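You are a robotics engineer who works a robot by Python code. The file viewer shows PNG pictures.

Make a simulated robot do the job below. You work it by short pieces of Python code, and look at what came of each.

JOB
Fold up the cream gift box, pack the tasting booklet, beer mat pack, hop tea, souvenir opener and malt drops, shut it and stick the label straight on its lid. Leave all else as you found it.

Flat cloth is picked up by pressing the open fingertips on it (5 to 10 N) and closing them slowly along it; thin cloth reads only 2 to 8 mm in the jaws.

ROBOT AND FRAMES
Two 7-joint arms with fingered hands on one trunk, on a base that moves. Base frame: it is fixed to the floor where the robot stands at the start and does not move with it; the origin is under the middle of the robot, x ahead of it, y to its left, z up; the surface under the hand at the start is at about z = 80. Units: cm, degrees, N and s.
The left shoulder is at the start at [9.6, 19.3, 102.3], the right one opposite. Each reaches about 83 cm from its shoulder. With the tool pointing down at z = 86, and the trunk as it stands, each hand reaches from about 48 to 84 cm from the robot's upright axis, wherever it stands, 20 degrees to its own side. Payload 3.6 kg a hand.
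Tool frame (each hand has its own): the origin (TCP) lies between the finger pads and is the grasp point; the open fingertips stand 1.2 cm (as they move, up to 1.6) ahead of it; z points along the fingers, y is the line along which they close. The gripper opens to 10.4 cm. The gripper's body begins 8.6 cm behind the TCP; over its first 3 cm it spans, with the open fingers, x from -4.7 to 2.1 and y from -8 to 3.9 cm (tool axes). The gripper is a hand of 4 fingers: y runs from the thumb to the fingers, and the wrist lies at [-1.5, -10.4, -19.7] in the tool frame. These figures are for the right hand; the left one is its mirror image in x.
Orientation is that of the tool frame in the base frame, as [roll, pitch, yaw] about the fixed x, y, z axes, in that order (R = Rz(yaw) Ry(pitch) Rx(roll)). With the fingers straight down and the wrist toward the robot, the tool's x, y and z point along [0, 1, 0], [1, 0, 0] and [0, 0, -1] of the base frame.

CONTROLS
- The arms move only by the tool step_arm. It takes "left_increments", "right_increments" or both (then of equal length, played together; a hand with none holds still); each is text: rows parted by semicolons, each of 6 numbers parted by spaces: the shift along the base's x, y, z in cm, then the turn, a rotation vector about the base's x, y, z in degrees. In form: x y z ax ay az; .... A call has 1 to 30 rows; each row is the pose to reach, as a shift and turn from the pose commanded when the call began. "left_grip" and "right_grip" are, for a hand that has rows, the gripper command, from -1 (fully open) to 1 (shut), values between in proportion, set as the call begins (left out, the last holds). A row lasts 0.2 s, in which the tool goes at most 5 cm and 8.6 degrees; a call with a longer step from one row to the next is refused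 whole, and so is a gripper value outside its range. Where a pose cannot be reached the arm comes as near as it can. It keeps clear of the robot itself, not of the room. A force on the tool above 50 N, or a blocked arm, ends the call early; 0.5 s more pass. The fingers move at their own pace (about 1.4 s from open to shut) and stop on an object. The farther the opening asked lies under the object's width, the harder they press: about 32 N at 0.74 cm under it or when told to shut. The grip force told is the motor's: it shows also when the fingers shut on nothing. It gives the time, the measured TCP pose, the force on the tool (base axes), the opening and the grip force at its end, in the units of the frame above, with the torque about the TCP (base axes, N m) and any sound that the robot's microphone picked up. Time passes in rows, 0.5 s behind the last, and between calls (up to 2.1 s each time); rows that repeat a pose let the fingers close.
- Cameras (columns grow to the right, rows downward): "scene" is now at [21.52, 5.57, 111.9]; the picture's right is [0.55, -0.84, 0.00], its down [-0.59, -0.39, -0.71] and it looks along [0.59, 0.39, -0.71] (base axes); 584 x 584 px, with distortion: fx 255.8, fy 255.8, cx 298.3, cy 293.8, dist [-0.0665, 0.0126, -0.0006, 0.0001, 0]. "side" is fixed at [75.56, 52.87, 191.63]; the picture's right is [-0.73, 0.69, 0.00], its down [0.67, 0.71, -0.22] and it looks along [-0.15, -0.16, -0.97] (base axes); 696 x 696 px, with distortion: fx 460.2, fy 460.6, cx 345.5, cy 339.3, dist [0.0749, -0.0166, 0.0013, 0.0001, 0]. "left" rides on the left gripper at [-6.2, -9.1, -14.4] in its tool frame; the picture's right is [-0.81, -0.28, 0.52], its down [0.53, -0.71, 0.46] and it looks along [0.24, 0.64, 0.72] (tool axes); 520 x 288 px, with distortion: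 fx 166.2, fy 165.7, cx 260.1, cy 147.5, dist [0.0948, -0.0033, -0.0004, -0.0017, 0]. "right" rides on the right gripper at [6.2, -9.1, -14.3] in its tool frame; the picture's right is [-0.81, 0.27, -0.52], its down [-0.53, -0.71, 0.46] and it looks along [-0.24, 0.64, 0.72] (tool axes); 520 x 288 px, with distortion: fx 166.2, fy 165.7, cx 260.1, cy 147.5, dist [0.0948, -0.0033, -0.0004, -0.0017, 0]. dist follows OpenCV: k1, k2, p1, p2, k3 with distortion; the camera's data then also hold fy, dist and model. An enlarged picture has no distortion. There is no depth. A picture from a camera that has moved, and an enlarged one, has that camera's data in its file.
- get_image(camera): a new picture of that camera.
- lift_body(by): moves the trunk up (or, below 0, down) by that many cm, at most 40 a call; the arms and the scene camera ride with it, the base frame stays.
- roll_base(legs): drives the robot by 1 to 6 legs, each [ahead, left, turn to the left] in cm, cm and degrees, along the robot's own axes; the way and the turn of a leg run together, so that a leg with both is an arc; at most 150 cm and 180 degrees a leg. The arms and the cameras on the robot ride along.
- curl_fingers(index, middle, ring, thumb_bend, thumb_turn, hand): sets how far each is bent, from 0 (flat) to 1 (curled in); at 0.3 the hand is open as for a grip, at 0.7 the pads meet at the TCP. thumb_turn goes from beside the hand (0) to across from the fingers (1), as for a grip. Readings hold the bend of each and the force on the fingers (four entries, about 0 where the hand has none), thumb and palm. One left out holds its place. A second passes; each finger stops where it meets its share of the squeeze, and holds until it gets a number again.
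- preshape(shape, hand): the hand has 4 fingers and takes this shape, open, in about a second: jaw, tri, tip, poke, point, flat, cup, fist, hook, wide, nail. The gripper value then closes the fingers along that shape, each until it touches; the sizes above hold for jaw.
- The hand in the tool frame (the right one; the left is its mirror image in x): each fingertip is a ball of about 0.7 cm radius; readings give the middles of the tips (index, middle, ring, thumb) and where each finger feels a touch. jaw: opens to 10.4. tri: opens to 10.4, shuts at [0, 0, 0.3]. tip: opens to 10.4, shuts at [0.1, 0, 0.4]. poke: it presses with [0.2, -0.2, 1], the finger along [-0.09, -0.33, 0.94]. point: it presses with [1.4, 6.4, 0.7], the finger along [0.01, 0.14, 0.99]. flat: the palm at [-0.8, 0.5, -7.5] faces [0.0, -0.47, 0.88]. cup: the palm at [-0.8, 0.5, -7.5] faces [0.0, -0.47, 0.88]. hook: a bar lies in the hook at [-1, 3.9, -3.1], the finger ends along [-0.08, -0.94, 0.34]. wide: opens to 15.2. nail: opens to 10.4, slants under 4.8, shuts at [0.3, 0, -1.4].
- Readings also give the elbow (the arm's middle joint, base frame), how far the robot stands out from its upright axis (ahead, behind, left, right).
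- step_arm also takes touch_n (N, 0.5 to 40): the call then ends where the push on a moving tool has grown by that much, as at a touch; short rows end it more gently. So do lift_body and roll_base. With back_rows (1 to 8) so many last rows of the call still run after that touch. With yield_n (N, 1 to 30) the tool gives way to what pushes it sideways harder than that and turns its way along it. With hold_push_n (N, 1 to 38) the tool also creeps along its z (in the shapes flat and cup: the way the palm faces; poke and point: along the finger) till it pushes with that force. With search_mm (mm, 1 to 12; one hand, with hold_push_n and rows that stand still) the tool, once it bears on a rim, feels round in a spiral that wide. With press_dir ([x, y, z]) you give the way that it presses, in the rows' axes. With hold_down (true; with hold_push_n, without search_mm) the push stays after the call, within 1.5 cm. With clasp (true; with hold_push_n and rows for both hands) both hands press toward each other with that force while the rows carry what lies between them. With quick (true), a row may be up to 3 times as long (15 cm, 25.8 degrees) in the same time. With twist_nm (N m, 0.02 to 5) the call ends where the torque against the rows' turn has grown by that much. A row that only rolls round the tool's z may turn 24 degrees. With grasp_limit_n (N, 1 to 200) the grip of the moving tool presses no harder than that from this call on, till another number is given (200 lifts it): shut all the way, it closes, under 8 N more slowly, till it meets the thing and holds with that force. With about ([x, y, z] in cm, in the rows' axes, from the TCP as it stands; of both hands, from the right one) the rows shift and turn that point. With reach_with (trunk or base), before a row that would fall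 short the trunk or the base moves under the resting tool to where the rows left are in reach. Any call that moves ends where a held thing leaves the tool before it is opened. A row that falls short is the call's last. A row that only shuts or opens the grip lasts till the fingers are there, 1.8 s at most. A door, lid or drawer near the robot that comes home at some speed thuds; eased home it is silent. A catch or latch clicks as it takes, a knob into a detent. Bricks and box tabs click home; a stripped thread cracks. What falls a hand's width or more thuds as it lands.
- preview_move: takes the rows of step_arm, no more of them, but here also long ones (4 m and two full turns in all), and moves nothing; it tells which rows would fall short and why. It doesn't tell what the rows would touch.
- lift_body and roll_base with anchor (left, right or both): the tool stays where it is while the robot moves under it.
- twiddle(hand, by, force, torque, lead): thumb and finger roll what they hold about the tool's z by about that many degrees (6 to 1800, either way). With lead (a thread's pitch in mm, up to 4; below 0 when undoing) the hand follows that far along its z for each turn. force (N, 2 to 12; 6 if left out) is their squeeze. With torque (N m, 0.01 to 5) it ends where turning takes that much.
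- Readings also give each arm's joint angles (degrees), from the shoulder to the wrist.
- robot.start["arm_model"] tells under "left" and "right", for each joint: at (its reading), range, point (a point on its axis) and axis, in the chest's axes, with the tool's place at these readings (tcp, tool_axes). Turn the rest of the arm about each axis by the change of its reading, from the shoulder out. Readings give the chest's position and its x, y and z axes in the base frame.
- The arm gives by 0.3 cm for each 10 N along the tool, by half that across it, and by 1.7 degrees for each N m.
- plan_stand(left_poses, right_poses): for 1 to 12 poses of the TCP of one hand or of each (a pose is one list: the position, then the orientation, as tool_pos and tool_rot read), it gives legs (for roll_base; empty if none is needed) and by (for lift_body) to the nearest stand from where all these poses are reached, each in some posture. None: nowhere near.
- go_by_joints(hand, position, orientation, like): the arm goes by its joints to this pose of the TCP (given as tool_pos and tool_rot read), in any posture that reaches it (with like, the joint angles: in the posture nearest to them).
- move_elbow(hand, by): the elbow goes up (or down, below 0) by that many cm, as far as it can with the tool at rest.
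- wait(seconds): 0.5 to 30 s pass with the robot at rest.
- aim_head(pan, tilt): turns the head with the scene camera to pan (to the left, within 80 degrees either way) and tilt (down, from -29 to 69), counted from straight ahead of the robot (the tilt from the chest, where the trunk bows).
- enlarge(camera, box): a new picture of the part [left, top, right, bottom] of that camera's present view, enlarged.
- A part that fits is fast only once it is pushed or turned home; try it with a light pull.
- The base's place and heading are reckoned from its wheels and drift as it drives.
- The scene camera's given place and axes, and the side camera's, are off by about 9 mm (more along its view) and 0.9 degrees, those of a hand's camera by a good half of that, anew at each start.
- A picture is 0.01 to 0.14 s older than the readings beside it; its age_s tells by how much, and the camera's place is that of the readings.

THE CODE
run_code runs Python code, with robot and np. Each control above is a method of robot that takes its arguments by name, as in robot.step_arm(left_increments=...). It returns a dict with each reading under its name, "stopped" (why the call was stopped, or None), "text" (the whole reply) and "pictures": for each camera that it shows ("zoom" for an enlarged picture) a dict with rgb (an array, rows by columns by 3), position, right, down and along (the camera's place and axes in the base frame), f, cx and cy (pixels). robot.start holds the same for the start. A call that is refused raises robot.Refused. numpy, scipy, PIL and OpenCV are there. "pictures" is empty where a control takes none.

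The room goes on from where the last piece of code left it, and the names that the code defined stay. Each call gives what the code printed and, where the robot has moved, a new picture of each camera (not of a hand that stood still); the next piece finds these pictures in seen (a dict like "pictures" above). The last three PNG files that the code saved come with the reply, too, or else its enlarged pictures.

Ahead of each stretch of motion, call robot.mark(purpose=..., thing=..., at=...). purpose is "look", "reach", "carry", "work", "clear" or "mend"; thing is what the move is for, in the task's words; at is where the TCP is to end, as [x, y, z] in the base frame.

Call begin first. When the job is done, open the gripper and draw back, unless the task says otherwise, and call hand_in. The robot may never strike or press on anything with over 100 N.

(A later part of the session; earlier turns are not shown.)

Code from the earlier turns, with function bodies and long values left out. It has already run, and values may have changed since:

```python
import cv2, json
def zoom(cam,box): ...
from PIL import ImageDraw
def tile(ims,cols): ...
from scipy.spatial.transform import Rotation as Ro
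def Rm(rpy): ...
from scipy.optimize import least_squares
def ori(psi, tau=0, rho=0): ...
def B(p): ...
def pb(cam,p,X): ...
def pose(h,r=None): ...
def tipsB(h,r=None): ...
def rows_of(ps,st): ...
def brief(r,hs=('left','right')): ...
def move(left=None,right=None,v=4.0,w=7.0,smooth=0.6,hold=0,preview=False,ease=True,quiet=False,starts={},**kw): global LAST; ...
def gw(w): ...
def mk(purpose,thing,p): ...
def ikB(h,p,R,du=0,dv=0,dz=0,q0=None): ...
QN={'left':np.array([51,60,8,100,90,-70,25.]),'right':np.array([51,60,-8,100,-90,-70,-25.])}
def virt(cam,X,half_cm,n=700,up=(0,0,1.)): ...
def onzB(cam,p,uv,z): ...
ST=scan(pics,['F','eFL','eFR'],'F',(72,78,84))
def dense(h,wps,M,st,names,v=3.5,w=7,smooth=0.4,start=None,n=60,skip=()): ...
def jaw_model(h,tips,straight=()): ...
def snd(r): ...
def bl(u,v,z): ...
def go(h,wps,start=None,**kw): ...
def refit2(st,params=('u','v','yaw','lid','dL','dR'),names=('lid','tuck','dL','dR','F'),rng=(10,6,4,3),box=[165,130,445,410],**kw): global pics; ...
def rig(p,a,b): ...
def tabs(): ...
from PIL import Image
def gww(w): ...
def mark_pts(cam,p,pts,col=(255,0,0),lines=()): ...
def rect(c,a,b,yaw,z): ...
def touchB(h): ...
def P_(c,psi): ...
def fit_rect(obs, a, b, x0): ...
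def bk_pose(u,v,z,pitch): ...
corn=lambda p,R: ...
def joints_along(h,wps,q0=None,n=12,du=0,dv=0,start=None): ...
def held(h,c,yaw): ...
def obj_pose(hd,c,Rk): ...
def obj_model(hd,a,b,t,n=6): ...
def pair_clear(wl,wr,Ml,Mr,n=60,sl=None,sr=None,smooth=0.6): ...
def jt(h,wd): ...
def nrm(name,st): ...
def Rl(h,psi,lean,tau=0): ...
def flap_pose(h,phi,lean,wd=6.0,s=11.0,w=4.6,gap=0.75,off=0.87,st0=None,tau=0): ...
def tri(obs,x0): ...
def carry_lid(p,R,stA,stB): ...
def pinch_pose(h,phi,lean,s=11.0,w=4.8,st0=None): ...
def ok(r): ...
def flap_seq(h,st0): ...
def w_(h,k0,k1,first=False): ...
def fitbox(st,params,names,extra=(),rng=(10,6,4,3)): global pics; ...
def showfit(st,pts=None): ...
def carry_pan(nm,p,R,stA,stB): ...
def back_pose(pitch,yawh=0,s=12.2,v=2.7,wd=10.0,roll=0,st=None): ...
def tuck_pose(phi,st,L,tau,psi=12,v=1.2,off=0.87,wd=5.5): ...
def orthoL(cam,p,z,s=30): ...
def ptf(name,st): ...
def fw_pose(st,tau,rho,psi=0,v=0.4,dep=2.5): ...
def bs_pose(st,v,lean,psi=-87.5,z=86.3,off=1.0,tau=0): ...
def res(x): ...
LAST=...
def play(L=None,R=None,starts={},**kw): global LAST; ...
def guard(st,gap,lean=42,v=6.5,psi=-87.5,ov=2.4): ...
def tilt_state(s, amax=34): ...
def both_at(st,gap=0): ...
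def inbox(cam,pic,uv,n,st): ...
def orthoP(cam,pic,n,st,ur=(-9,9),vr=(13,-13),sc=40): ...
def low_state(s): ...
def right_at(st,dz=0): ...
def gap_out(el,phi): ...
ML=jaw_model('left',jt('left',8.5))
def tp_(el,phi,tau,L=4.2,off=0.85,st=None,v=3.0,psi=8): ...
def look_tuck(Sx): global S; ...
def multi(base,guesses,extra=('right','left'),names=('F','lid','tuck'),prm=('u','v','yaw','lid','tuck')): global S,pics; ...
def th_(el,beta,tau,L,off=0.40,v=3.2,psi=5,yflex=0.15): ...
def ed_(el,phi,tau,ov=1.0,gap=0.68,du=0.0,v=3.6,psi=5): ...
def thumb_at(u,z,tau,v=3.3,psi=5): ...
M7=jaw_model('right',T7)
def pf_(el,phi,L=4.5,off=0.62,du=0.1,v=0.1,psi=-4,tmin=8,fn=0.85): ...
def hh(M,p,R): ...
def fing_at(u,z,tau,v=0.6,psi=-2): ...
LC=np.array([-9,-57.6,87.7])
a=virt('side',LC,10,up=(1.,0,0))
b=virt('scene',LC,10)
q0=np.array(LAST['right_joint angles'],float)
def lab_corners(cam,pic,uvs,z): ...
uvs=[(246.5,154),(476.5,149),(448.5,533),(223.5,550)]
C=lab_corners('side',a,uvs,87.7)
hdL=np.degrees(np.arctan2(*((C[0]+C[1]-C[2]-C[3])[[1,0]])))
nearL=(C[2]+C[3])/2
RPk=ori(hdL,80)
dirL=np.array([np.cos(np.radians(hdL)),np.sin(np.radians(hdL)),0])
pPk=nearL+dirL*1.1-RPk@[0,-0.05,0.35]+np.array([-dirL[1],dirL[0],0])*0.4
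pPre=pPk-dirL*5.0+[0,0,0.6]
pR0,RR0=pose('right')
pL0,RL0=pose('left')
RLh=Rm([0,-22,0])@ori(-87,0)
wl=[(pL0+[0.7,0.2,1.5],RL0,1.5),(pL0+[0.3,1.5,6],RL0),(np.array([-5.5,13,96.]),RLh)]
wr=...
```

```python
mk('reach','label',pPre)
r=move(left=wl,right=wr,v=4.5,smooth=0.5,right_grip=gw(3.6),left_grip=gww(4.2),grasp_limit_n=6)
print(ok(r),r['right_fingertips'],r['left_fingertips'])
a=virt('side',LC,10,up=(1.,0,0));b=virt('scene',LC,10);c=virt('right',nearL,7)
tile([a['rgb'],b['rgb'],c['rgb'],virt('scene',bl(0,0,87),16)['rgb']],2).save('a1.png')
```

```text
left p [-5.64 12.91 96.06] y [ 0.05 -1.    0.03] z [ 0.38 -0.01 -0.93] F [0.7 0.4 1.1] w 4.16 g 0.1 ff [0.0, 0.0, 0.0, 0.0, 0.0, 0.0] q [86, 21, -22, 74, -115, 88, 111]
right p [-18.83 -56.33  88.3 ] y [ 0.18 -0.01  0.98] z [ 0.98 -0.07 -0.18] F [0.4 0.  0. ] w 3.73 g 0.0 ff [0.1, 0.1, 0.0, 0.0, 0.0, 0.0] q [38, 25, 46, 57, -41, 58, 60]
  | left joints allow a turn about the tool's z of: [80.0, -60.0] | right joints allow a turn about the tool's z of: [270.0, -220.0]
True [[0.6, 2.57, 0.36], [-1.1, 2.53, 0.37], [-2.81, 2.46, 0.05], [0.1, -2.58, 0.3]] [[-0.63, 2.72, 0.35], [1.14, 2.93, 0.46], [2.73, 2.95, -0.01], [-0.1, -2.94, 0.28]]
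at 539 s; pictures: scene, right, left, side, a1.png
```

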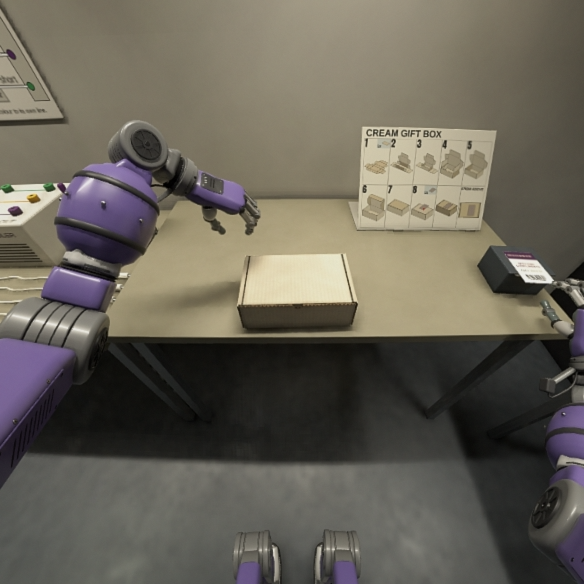

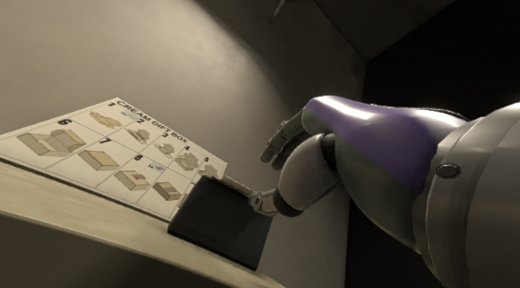

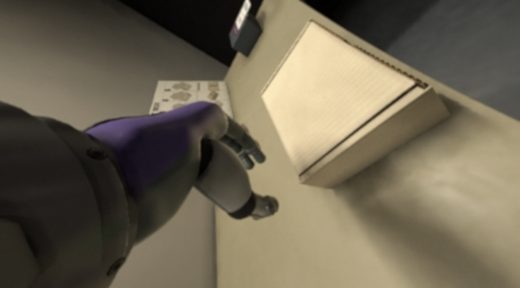

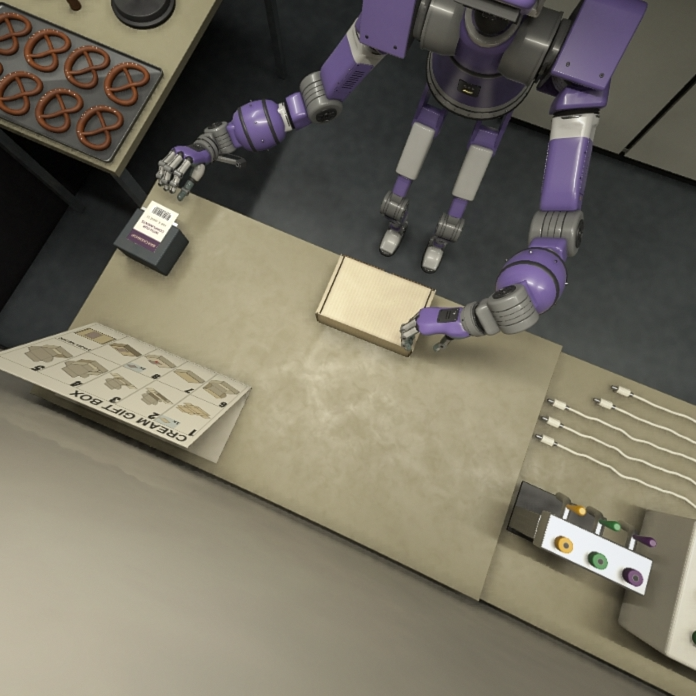

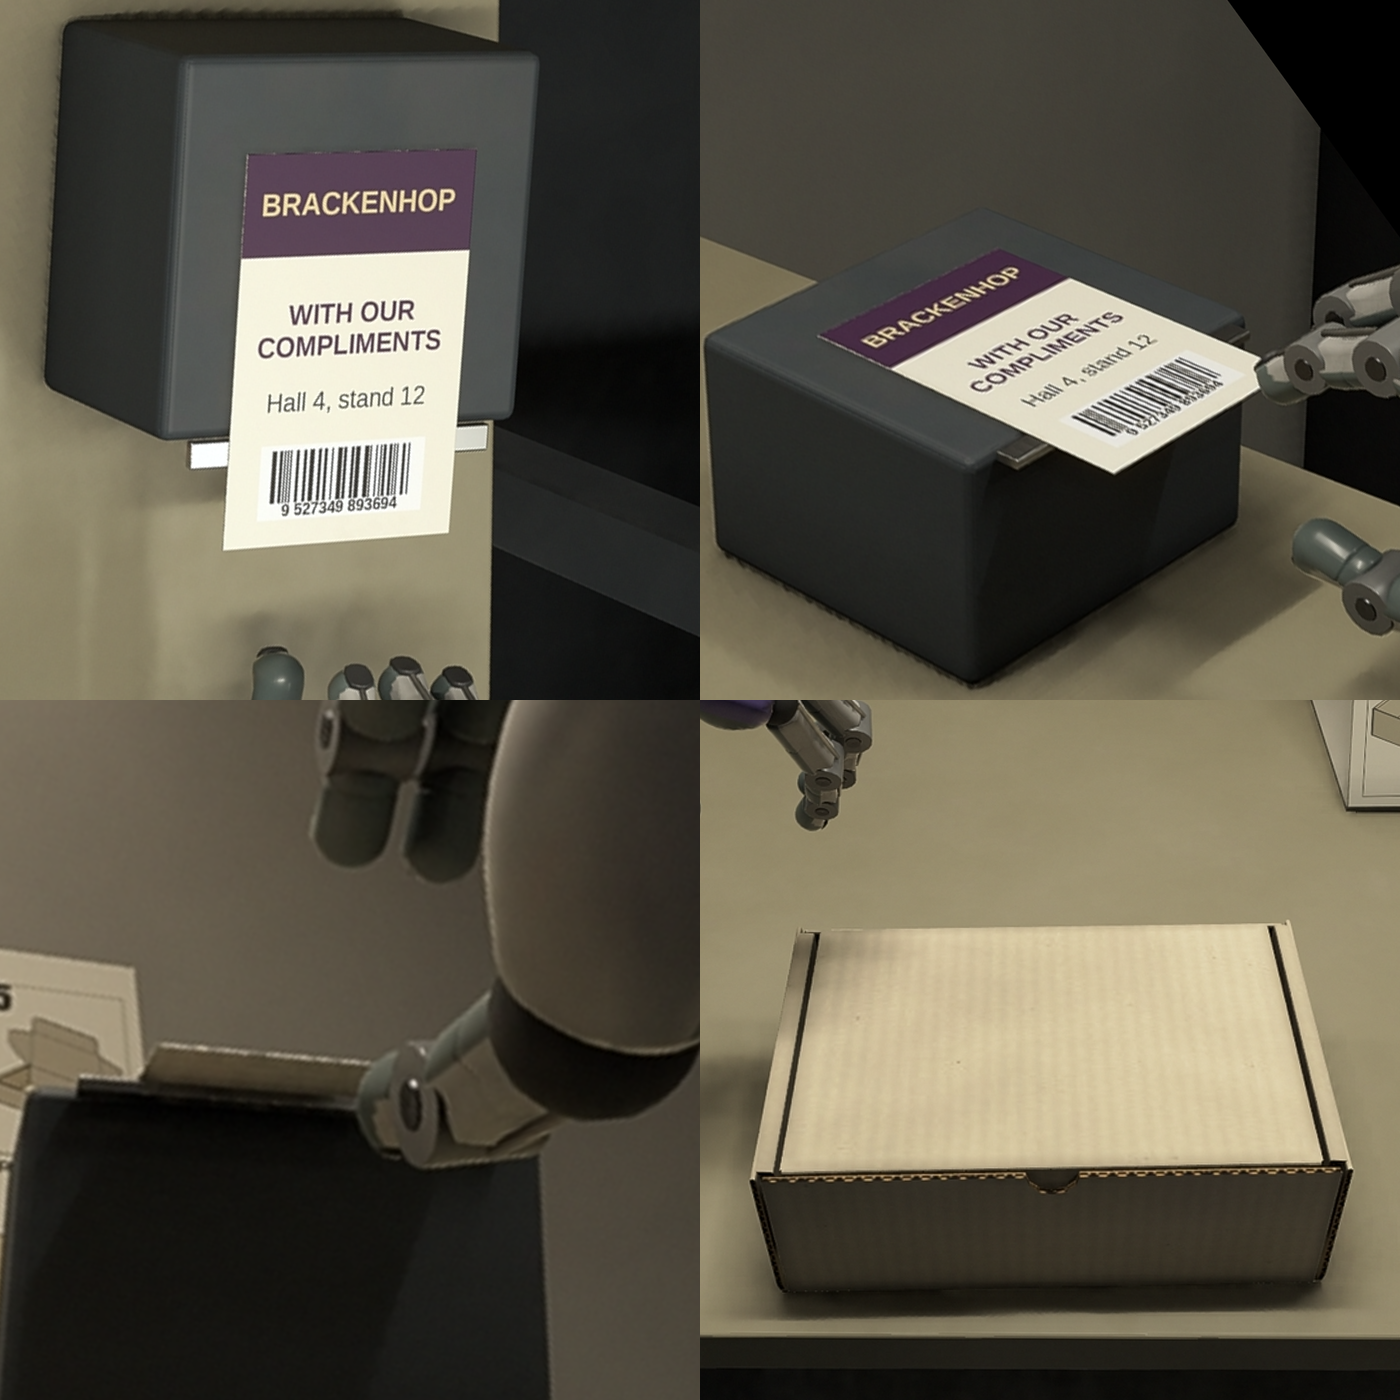

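```python
obs=[('side',a,np.array([223.5,550])),('scene',b,np.array([416,473])),('right',c,np.array([158,341]))]
print('all',tri(obs,C[3]));print('side+right',tri([obs[0],obs[2]],C[3]));print('scene+right',tri(obs[1:],C[3]));print('side+scene',tri(obs[:2],C[3]))
for zc in (87.3,87.5,87.7): print(zc,np.round(onzB('right',c,np.array([158.,341]),zc),2),np.round(onzB('right',c,np.array([368.,362]),zc),2))
T=tipsB('right');print(np.round(T,2))
def mk_pts(cam,pic,P):
    im=Image.fromarray(pic['rgb']);d=ImageDraw.Draw(im)
    for u,v in pb(cam,pic,P): d.ellipse([u-3,v-3,u+3,v+3],outline=(0,255,255))
    return im
X=T.mean(0)+[1.5,0,0]
tile([mk_pts(cm,virt(cm,X,6,up=(1.,0,0) if cm=='side' else (0,0,1.)),np.vstack([T,C[2:]])) for cm in('side','scene','right')],3).save('a1.png')
```

```text
all (array([-14.38670254, -53.43782539,  87.52555233]), np.float64(3.065517656805895))
side+right (array([-14.35079352, -53.42120827,  87.52571669]), np.float64(2.9080055746443065))
scene+right (array([-14.410929  , -53.41027959,  87.51397691]), np.float64(2.442317382984527))
side+scene (array([-14.40201712, -53.52304808,  87.52573808]), np.float64(0.220259809715742))
87.3 [[-15.   -53.24  87.3 ]] [[-15.25 -57.34  87.3 ]]
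87.5 [[-14.35 -53.39  87.5 ]] [[-14.6  -57.63  87.5 ]]
87.7 [[-13.7  -53.54  87.7 ]] [[-13.96 -57.92  87.7 ]]
[[-17.98 -55.78  90.76]
 [-18.09 -57.48  90.72]
 [-18.54 -59.16  90.72]
 [-18.99 -56.22  85.71]]
at 539 s; pictures: none, as the robot has not moved
```

```python
im=tile([np.array(mk_pts(cm,virt(cm,X,6,n=500,up=(1.,0,0) if cm=='side' else (0,0,1.)),np.vstack([T,lab_corners('side',a,uvs,87.52)[2:]]))) for cm in('side','scene','right')],3);im.save('b1.png');print(im.size)
```

```text
(1500, 500)
at 539 s; pictures: b1.png
```

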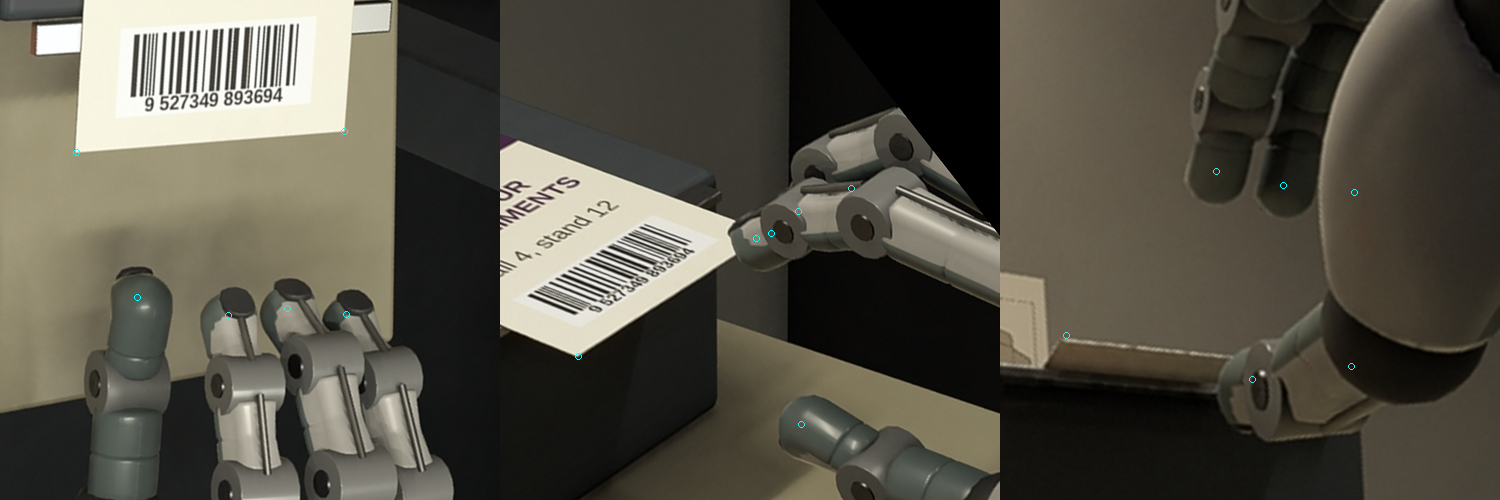

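```python
C=lab_corners('side',a,uvs,87.52);nearL=(C[2]+C[3])/2;nearL[2]=87.47
print(np.round(C,2),np.linalg.norm(C[0]-C[1]),np.linalg.norm(C[1]-C[2]))
hdL=np.degrees(np.arctan2(*((C[0]+C[1]-C[2]-C[3])[[1,0]])));dirL=np.array([np.cos(np.radians(hdL)),np.sin(np.radians(hdL)),0])
RPk=ori(hdL,80);pPk=nearL+dirL*1.15-RPk@[0,-0.03,0.35]+np.array([-dirL[1],dirL[0],0])*0.15
mk('reach','label',pPk)
r=move(right=[(pPk+[-1.5,0.1,0.1],RPk,2.5),(pPk,RPk,1.3)],smooth=0.3,right_grip=gw(2.2))
p_,R_=pose('right');print(np.round(p_-pPk,2),np.round(tipsB('right'),2))
if ok(r) and np.linalg.norm(p_-pPk)<0.35:
    r=robot.step_arm(right_increments='0 0 0 0 0 0',right_grip=1,grasp_limit_n=6);LAST=r;brief(r,('right',));print(r['right_fingertips']);touchB('right')
    tile([virt('side',LC,10,up=(1.,0,0))['rgb'],virt('scene',LC+[-3,0,0],10)['rgb'],virt('right',nearL,7)['rgb']],3).save('a1.png')
```

```text
[[ -3.   -54.35  87.52]
 [ -3.63 -61.99  87.52]
 [-15.02 -61.1   87.52]
 [-14.4  -53.52  87.52]] 7.66863521636253 11.42394374927708
left p [-5.65 12.92 96.06] y [ 0.05 -1.    0.02] z [ 0.38 -0.   -0.93] F [1.1 0.4 0. ] w 4.16 g 0.1 ff [0.0, 0.0, 0.0, 0.0, 0.1, 0.1] q [86, 21, -22, 74, -115, 88, 111]
right p [-13.9  -57.33  87.57] y [ 0.18 -0.01  0.98] z [ 0.98 -0.07 -0.18] F [-0.  -0.5 -0.4] w 2.07 g 0.0 ff [0.0, 0.0, 0.0, 0.1, 0.0, 0.0] q [51, 30, 42, 37, -41, 63, 52]
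  | right joints allow a turn about the tool's z of: [270.0, -20.0]
[-0.01 -0.11  0.01] [[-13.2  -56.71  89.26]
 [-13.25 -58.56  89.31]
 [-13.78 -60.12  89.46]
 [-13.91 -57.28  85.64]]
right p [-13.88 -57.28  87.59] y [ 0.18 -0.01  0.98] z [ 0.98 -0.08 -0.18] F [ 0.8 -0.8  2.2] w 0.0 g 6.2 ff [3.2, 1.3, 2.0, 0.0, 5.2, 0.0] q [51, 30, 42, 38, -41, 63, 52]
  | left_mean force: [-0.09, -0.12, -0.15] | right_mean force: [-0.03, 0.17, 0.67] | right_touch: [[0.61, 0.14, 0.56], [-1.17, 0.02, 0.51], [-2.75, 0.03, 0.2], [0.01, 0.02, 0.06]] | right joints allow a turn about the tool's z of: [270.0, -20.0]
[[0.62, 0.59, 0.4], [-1.1, 0.61, 0.32], [-2.76, 0.53, 0.08], [0.06, -0.59, 0.24]]
0 [-13.26 -56.72  87.63] from tip centre [ 0.08 -0.02 -0.47]
1 [-13.47 -58.49  87.52] from tip centre [ 0.08 -0.08 -0.61]
2 [-13.89 -60.04  87.59] from tip centre [ 0.03  0.01 -0.51]
3 [-13.82 -57.28  87.6 ] from tip centre [-0.07 -0.04  0.63]
at 542 s; pictures: scene, right, side
```

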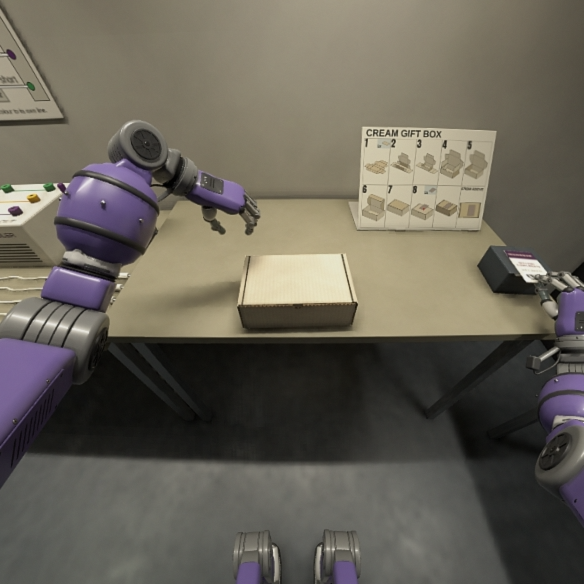

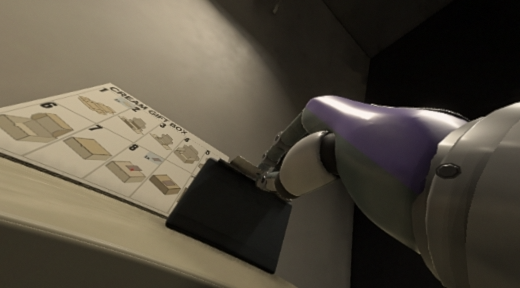

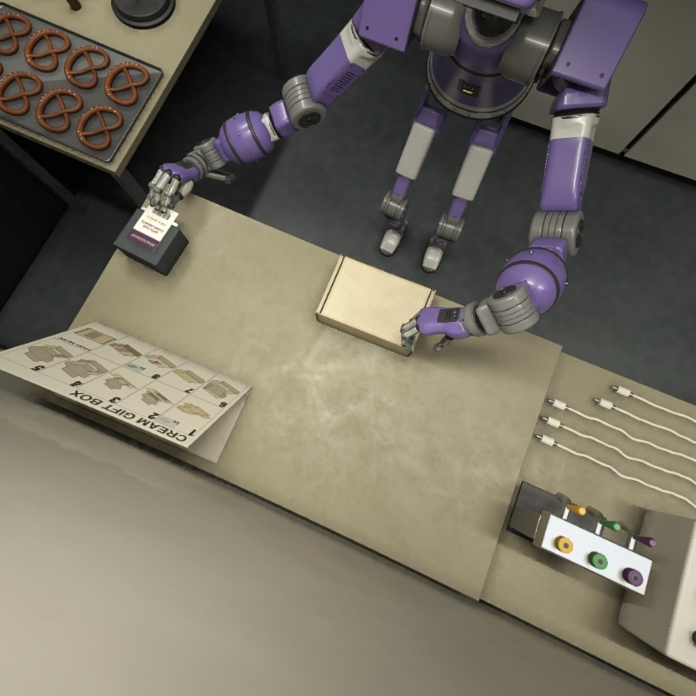

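```python
p_,R_=pose('right')
sq=[(p_-dirL*d+[0,0,h],R_) for d,h in [(0.3,0.1),(0.9,0.35),(1.8,0.8),(3.0,1.6),(4.4,2.8),(5.6,4.3),(6.2,5.5)]]
mk('carry','label',sq[-1][0])
r=play(None,sq);print(snd(r),r['right_fingertips']);touchB('right')
p_,R_=pose('right');X=p_+R_@[0,0,5]
a=virt('side',X,10,up=(1.,0,0));b=virt('scene',X,10);c=virt('right',X,10)
tile([a['rgb'],b['rgb'],c['rgb']],2).save('a1.png')
```

```text
left p [-5.67 12.93 96.07] y [ 0.05 -1.    0.03] z [ 0.38 -0.01 -0.93] F [ 0.9 -0.   0.5] w 4.16 g 0.1 ff [0.1, 0.0, 0.0, 0.0, 0.1, 0.1] q [86, 21, -22, 74, -115, 88, 111]
right p [-19.84 -56.73  93.06] y [ 0.18 -0.01  0.98] z [ 0.98 -0.08 -0.18] F [-0.1  1.1 -0.4] w 0.0 g 6.6 ff [3.4, 0.7, 0.8, 0.0, 4.8, 0.0] q [34, 25, 46, 70, -43, 50, 68]
  | right_touch: [[0.68, 0.18, 0.38], [-1.03, -0.01, 0.35], [-2.6, -0.29, -0.03], [0.02, 0.14, 0.33]] | right joints allow a turn about the tool's z of: [240.0, -230.0]
[]
None [[0.6, 0.72, 0.43], [-1.1, 0.61, 0.32], [-2.66, 0.31, 0.01], [-0.02, -0.47, 0.21]]
0 [-19.38 -56.08  93.17] from tip centre [-0.14  0.09 -0.52]
1 [-19.58 -57.78  92.99] from tip centre [-0.08  0.08 -0.62]
2 [-20.12 -59.32  92.78] from tip centre [-0.14  0.07 -0.58]
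3 [-19.49 -56.74  93.14] from tip centre [0.23 0.02 0.58]
at 544 s; pictures: scene, right, side, a1.png
```

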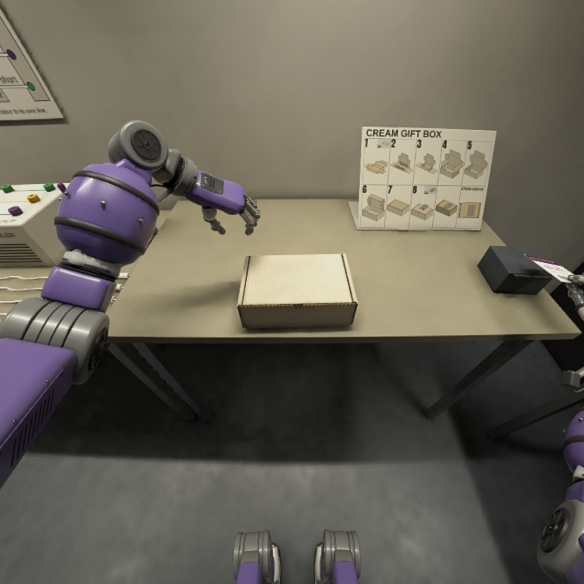

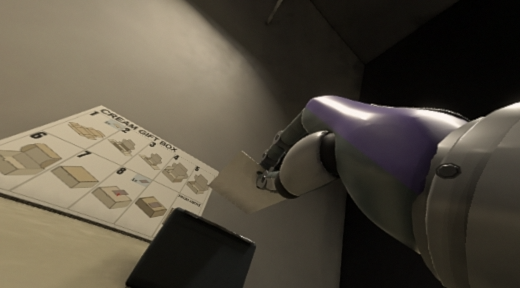

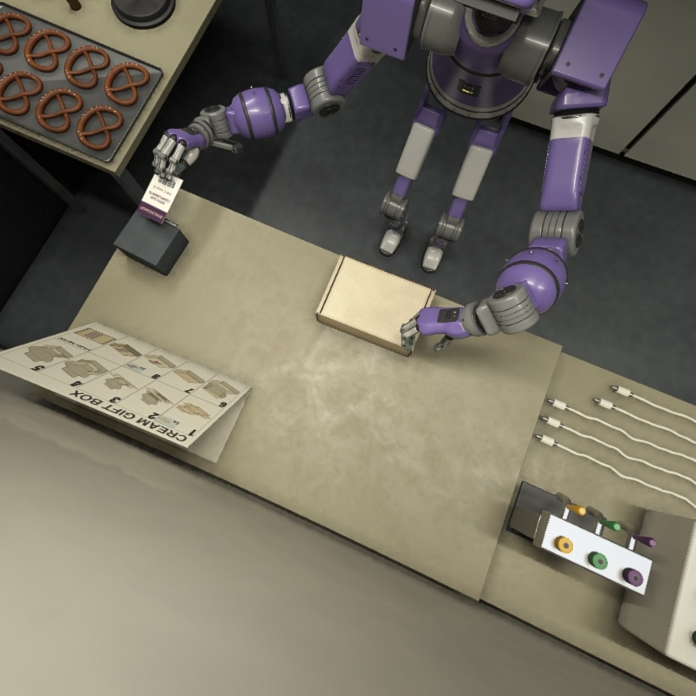

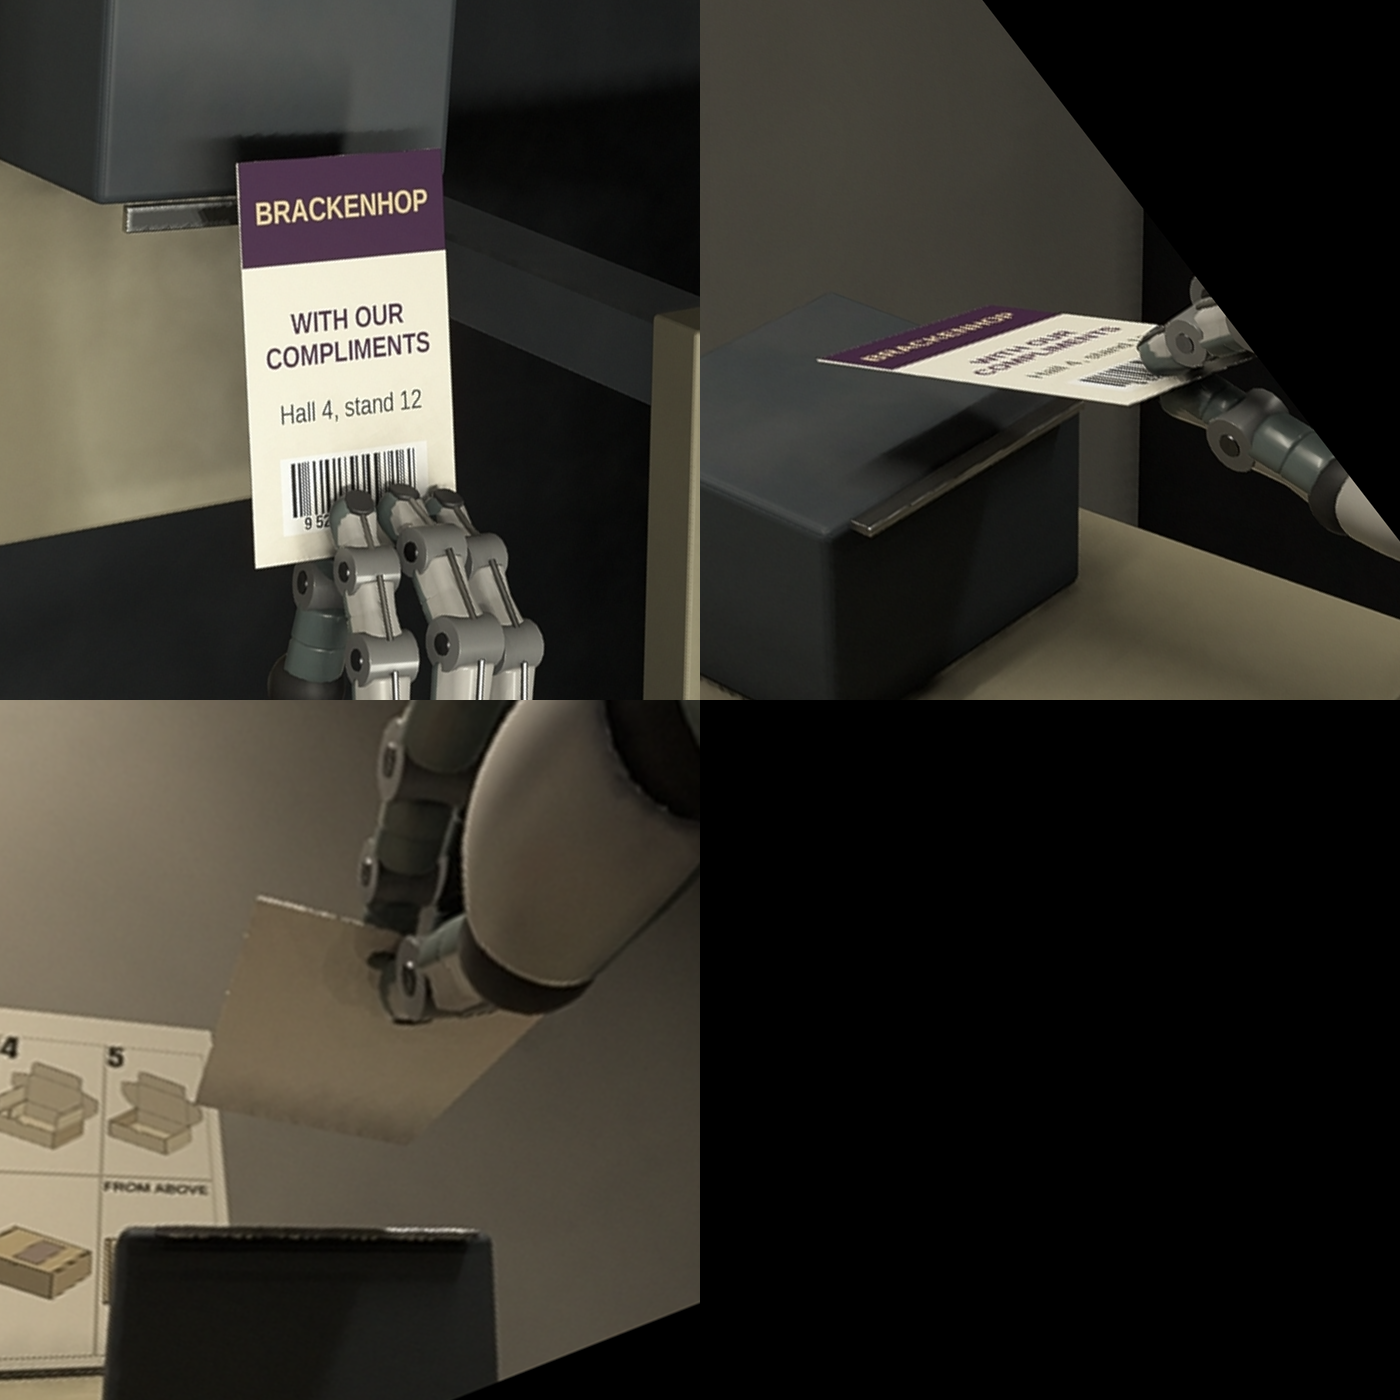

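```python
LW,LLn=7.62,11.42
LK={'fl':[LLn/2,LW/2,0],'fr':[LLn/2,-LW/2,0],'nr':[-LLn/2,-LW/2,0],'nl':[-LLn/2,LW/2,0]}
def fit_label(obs,x0):
    def res(x): return np.concatenate([pb(cm,pic,x[:3]+Rm(x[3:])@LK[k])[0]-np.array(uv) for cm,pic,k,uv in obs])
    so=least_squares(res,x0);print(np.round(so.x,2),'res',np.round(so.fun,1));return so.x
obs=[('side',a,'fl',(238,163)),('side',a,'fr',(440,149)),('side',a,'nl',(256,568)),('scene',b,'fl',(118,359)),('scene',b,'fr',(294,306)),('scene',b,'nl',(430,404)),('right',c,'nl',(259,197)),('right',c,'fl',(197,402)),('right',c,'fr',(410,444))]
xl=fit_label(obs,np.r_[X,0,15,-4])
p_,R_=pose('right');HL=(R_.T@(xl[:3]-p_),R_.T@Rm(xl[3:]));print(np.round(HL[0],2),np.round(HL[1],3))
print('pinch in label frame',np.round(Rm(xl[3:]).T@(np.array([-19.49,-56.74,93.14])-xl[:3]),2))
# lid
sa=virt('side',bl(0,0,88.2),15,up=(1.,0,0));sb=virt('scene',bl(0,0,88.2),15)
z=zoom('scene',[440,180,495,235])
tile([sa['rgb'],sb['rgb'],np.array(Image.fromarray(z['rgb']).resize((700,700)))],2).save('a1.png')
```

```text
[-15.1  -57.17  92.08   8.67  11.42  -4.73] res [ 1.4 -1.2  1.4 -0.7 -1.  -1.   1.9  0.7 -0.4  0.7 -1.4  2.9  1.9 -3.1
 -1.3 -0.2 -1.3  0.3]
[-0.07 -0.1   4.85] [[-0.003  0.988 -0.153]
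 [-0.018  0.153  0.988]
 [ 1.     0.006  0.017]]
pinch in label frame [-4.53  0.09  0.15]
at 544 s; pictures: a1.png
```

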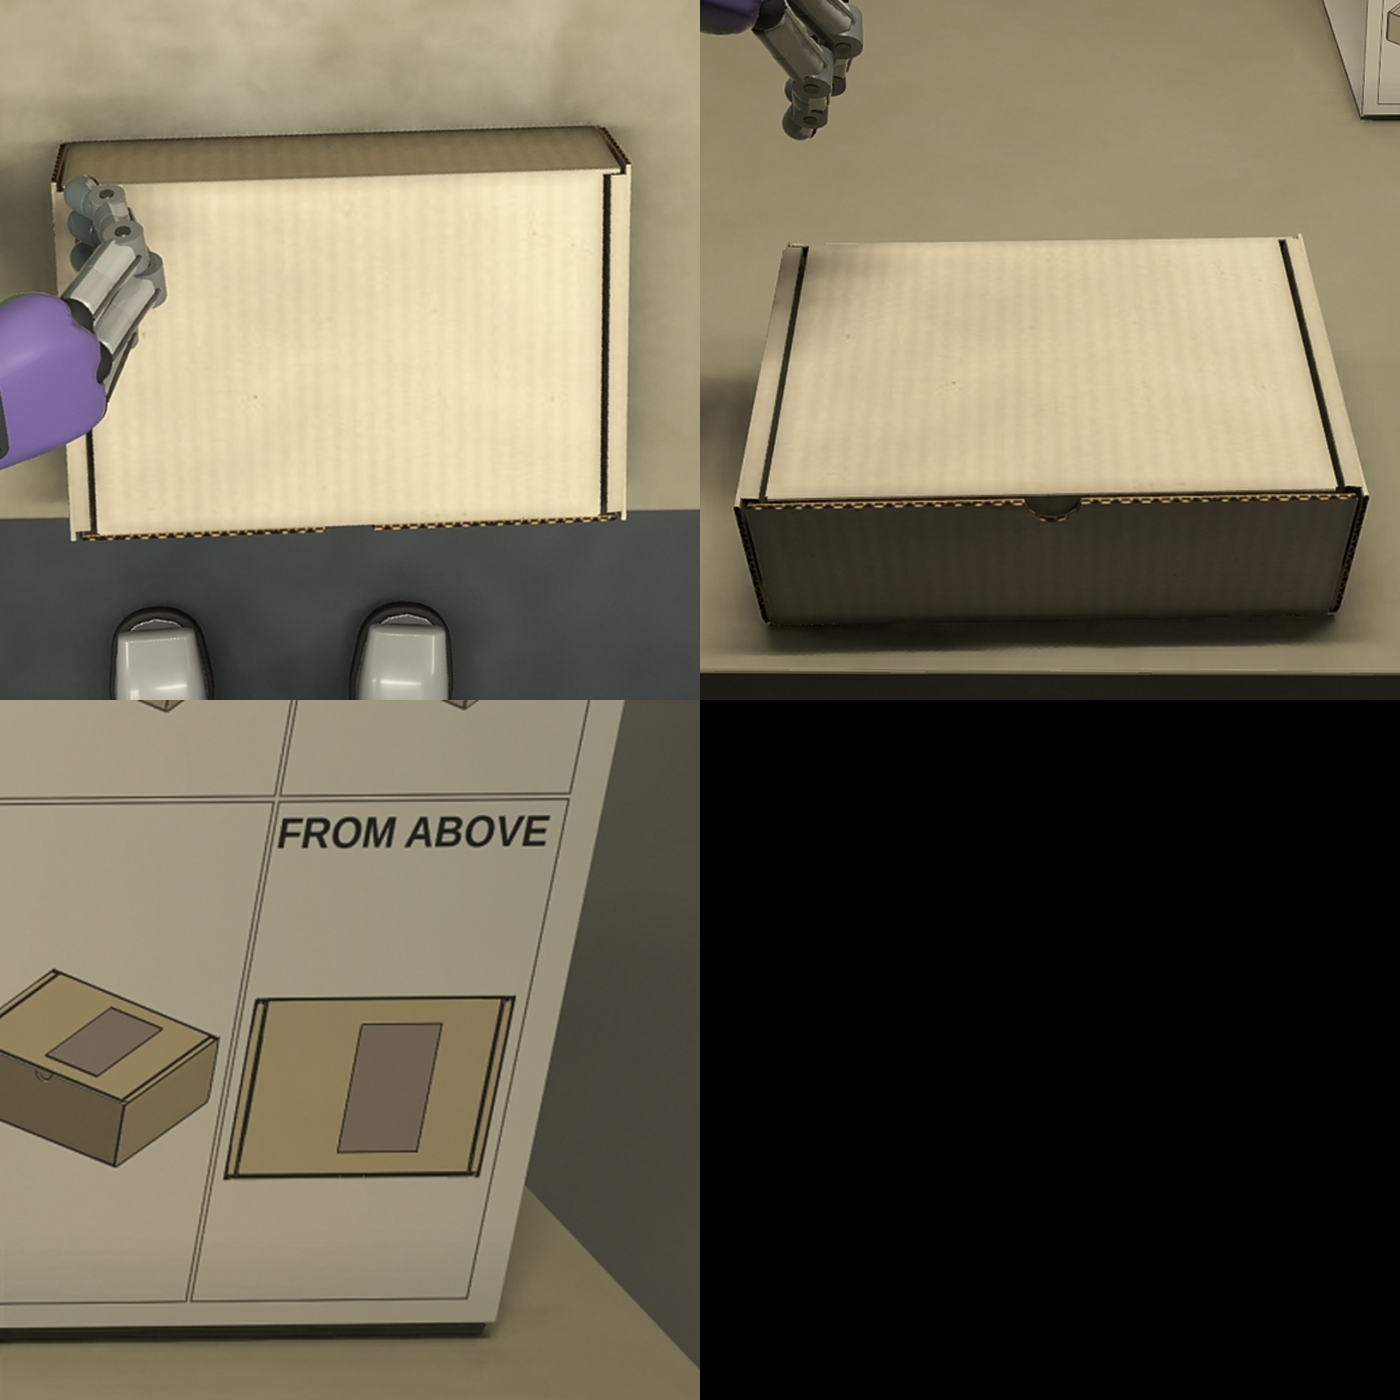

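```python
H=cv2.getPerspectiveTransform(np.float32([(256,298),(515,296),(479,477),(225,479)]),np.float32([(8.05,12.2),(8.05,-12.2),(-8.05,-12.2),(-8.05,12.2)]))
lc=cv2.perspectiveTransform(np.float32([[(362,324),(442,323),(417,451),(338,452)]]),H)[0];print(np.round(lc,2),lc.mean(0))
cs={'rb':((604,175),(580,240)),'rf':((601,513),(639,488)),'lf':((96,533),(67,499))}
LP={k:tri([('side',sa,np.array(v[0])),('scene',sb,np.array(v[1]))],bl(0,0,88.2)) for k,v in cs.items()};print({k:(np.round(v[0],2).tolist(),round(v[1],1)) for k,v in LP.items()})
for cm,pic,uvl in (('side',sa,[(52,181),(630,164),(627,520),(71,541)]),('scene',sb,[(88,243),(600,233),(668,494),(35,506)])):
    Q=lab_corners(cm,pic,uvl,88.25);print(cm,np.round(Q[:,:2],2).tolist(),'centre',np.round(Q.mean(0),2),'yaw',[round(float(np.degrees(np.arctan2(*((Q[i]-Q[j])[[1,0]])))-o),2) for i,j,o in((0,3,0),(1,2,0),(0,1,90),(3,2,90))])
```

```text
[[ 5.7   1.75]
 [ 5.73 -5.8 ]
 [-5.65 -5.75]
 [-5.69  1.81]] [ 0.02469635 -1.9991806 ]
{'rb': ([-4.8, -11.35, 88.09], np.float64(1.3)), 'rf': ([-20.09, -11.64, 88.15], np.float64(0.6)), 'lf': ([-20.49, 10.49, 88.15], np.float64(2.1))}
side [[-4.68, 11.94], [-4.29, -12.36], [-20.4, -12.76], [-20.82, 11.68]] centre [-12.55  -0.38  88.25] yaw [0.93, 1.44, 0.91, 0.98]
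scene [[-5.05, 11.69], [-4.48, -12.38], [-20.49, -12.7], [-20.91, 11.56]] centre [-12.73  -0.46  88.25] yaw [0.45, 1.16, 1.38, 1.01]
at 544 s; pictures: none, as the robot has not moved
```

```python
ST.update(u=-12.6,v=-0.4,yaw=1.0,K=90,F=89.5,lid=90.3,tuck=89,dL=88,dR=88)
ZL=88.22
def label_tool(slope,lift,du=0,dv=0,dyaw=0):
    Rb=Rm([0,0,ST['yaw']+dyaw]);far=np.array([ST['u']+du,ST['v']+dv,ZL+0.05+lift])+Rm([0,0,ST['yaw']])@np.array([LLn/2,-2.0,0])
    RLb=Rb@Rm([0,slope,0]);cen=far-RLb@np.array([LLn/2,0,0]);R=RLb@HL[1].T
    return cen-R@HL[0],R
pH,RH=label_tool(16.5,1.3,du=0.2);print(np.round(pH,2),np.round(RH,2))
pR0,RR0=pose('right')
Rmid=Ro.from_matrix(RH@RR0.T).as_rotvec()
def rint(f): return Ro.from_rotvec(Rmid*f).as_matrix()@RR0
wr=[(np.array([-18.5,-47,95.5]),rint(0.1)),(np.array([-15,-32,97.]),rint(0.4)),(np.array([-15,-16,97.]),rint(0.8)),(pH+[0,-2,2.2],RH),(pH,RH,2)]
M0=jaw_model('right',jt('right',0))
dense('right',wr,M0,ST,['lid','F','oR','table'],smooth=0.6)
joints_along('right',wr,n=14)
pv=move(right=wr,preview=True,v=4.2,smooth=0.6)
pv=move(right=wr+[(label_tool(16.5,0,du=0.2)[0],RH),(pH+[-6,0,1],RH)],preview=True,v=4.2,smooth=0.6)
```

```text
[-16.78  -2.42  92.58] [[-0.06  0.26  0.96]
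 [ 0.99  0.16  0.02]
 [-0.15  0.95 -0.27]]
{'lid': (2.3, 'thumb', 1.0), 'F': (2.2, 'thumb', 1.0), 'oR': (5.4, 'thumb', 0.78), 'table': (8.5, 'wrist', 1.0)}
[-19.8 -56.7  93.1] [34, 25, 46, 70, -42, 50, 67] 0.0 48
[-19.2 -52.3  94.2] [30, 21, 43, 82, -43, 42, 69] 0.0 44
[-18.6 -47.9  95.2] [27, 18, 38, 92, -43, 35, 69] 0.0 41
[-17.7 -43.5  95.8] [25, 16, 33, 99, -44, 29, 67] 0.0 39
[-16.7 -39.1  96.3] [23, 14, 28, 104, -44, 23, 65] 0.0 37
[-15.7 -34.6  96.7] [23, 13, 21, 108, -44, 17, 62] 0.0 36
[-15.1 -30.1  97. ] [23, 12, 15, 112, -44, 12, 58] 0.0 32
[-15.  -25.6  97. ] [22, 10, 10, 115, -45, 8, 54] 0.0 29
[-15. -21.  97.] [22, 7, 4, 118, -46, 4, 49] 0.0 26
[-15.1 -16.4  96.9] [22, 4, -2, 119, -48, 1, 45] 0.0 25
[-15.6 -12.   96.2] [21, -3, -6, 118, -49, 2, 38] 0.0 20
[-16.3  -7.6  95.4] [19, -9, -9, 117, -43, 4, 24] 0.0 14
[-16.7  -4.2  94.2] [18, -13, -12, 114, -25, 6, 1] 0.0 10
[-16.8  -2.4  92.6] [18, -12, -15, 110, 0, 10, -24] 0.0 11
16 rows: every row is in reach
right fingertips at the last pose, as now bent (base frame): [[43.6, 32.2, 93.0], [44.3, 30.7, 93.2], [44.7, 29.1, 93.2], [43.5, 31.3, 92.0]]
18 rows: every row is in reach
right fingertips at the last pose, as now bent (base frame): [[38.1, 29.8, 94.0], [38.8, 28.3, 94.2], [39.2, 26.7, 94.2], [38.0, 28.9, 93.0]]
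at 544 s; pictures: scene, side
```

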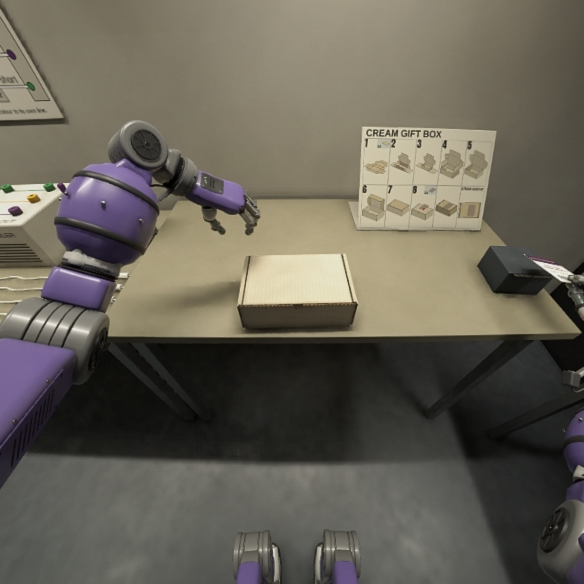

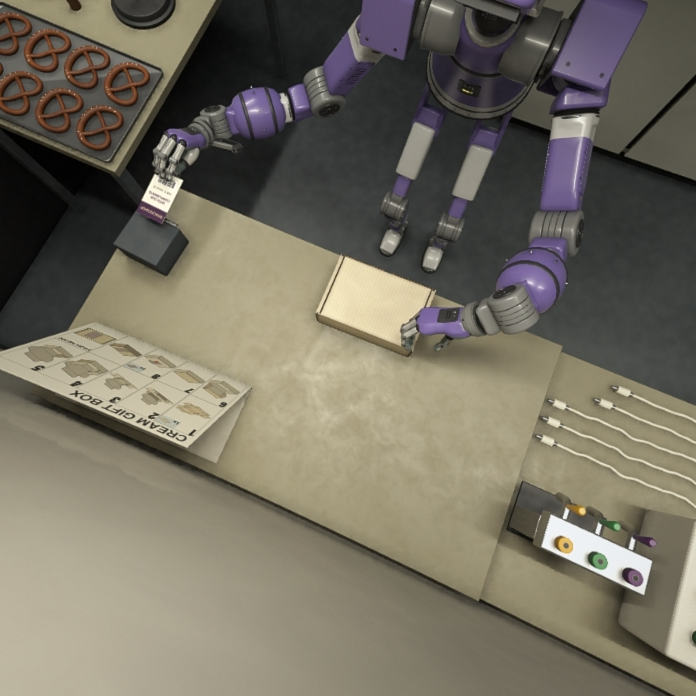

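```python
pH,RH=label_tool(16.5,2.8,du=0.2)
wr=[(np.array([-18.5,-47,95.5]),rint(0.1)),(np.array([-15,-32,97.5]),rint(0.4)),(np.array([-15,-16,97.5]),rint(0.8)),(pH+[0.3,-3,1.5],RH),(pH,RH,2.5)]
mk('carry','label',pH)
r=move(right=wr,v=4.2,smooth=0.6);print(ok(r),r['right_fingertips'],np.round(B(r['right_elbow']),1))
p_,R_=pose('right');print('err',np.round(p_-pH,2),np.round(np.degrees(Ro.from_matrix(R_@RH.T).as_rotvec()),2))
X=p_+R_@HL[0];xl=np.r_[X,Ro.from_matrix(R_@HL[1]).as_euler('xyz',degrees=True)]
a=virt('side',X,10,up=(1.,0,0));b=virt('scene',X,10);c=virt('right',X,10);d=virt('left',X,10)
def lab_ov(cm,pic,x):
    return np.array(mk_pts(cm,pic,np.array([x[:3]+Rm(x[3:])@LK[k] for k in LK])))
tile([lab_ov(cm,pic,xl) for cm,pic in(('side',a),('scene',b),('right',c),('left',d))],2).save('a1.png')
```

```text
left p [-5.66 12.94 96.08] y [ 0.05 -1.    0.02] z [ 0.38 -0.   -0.93] F [ 0.2  1.  -0.8] w 4.16 g 0.1 ff [0.1, 0.1, 0.0, 0.0, 0.0, 0.0] q [86, 21, -22, 74, -115, 88, 111]
right p [-16.91  -2.84  94.21] y [0.25 0.15 0.96] z [ 0.97  0.02 -0.26] F [-0.6 -0.3 -0.9] w 0.0 g 5.9 ff [3.4, 0.4, 0.9, 0.0, 4.9, 0.0] q [31, 14, -38, 113, 86, 33, -94]
  | right_touch: [[0.72, 0.18, 0.4], [-0.95, -0.12, 0.33], [-2.73, -0.26, 0.01], [0.02, -0.05, 0.3]] | right joints allow a turn about the tool's z of: [70.0, -80.0]
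True [[0.6, 0.72, 0.43], [-1.04, 0.64, 0.38], [-2.76, 0.19, 0.01], [0.04, -0.56, 0.34]] [-60.  -24.7  84.7]
err [-0.12 -0.42  0.13] [ 0.22 -0.47 -0.05]
at 549 s; pictures: scene, right, side, a1.png
```

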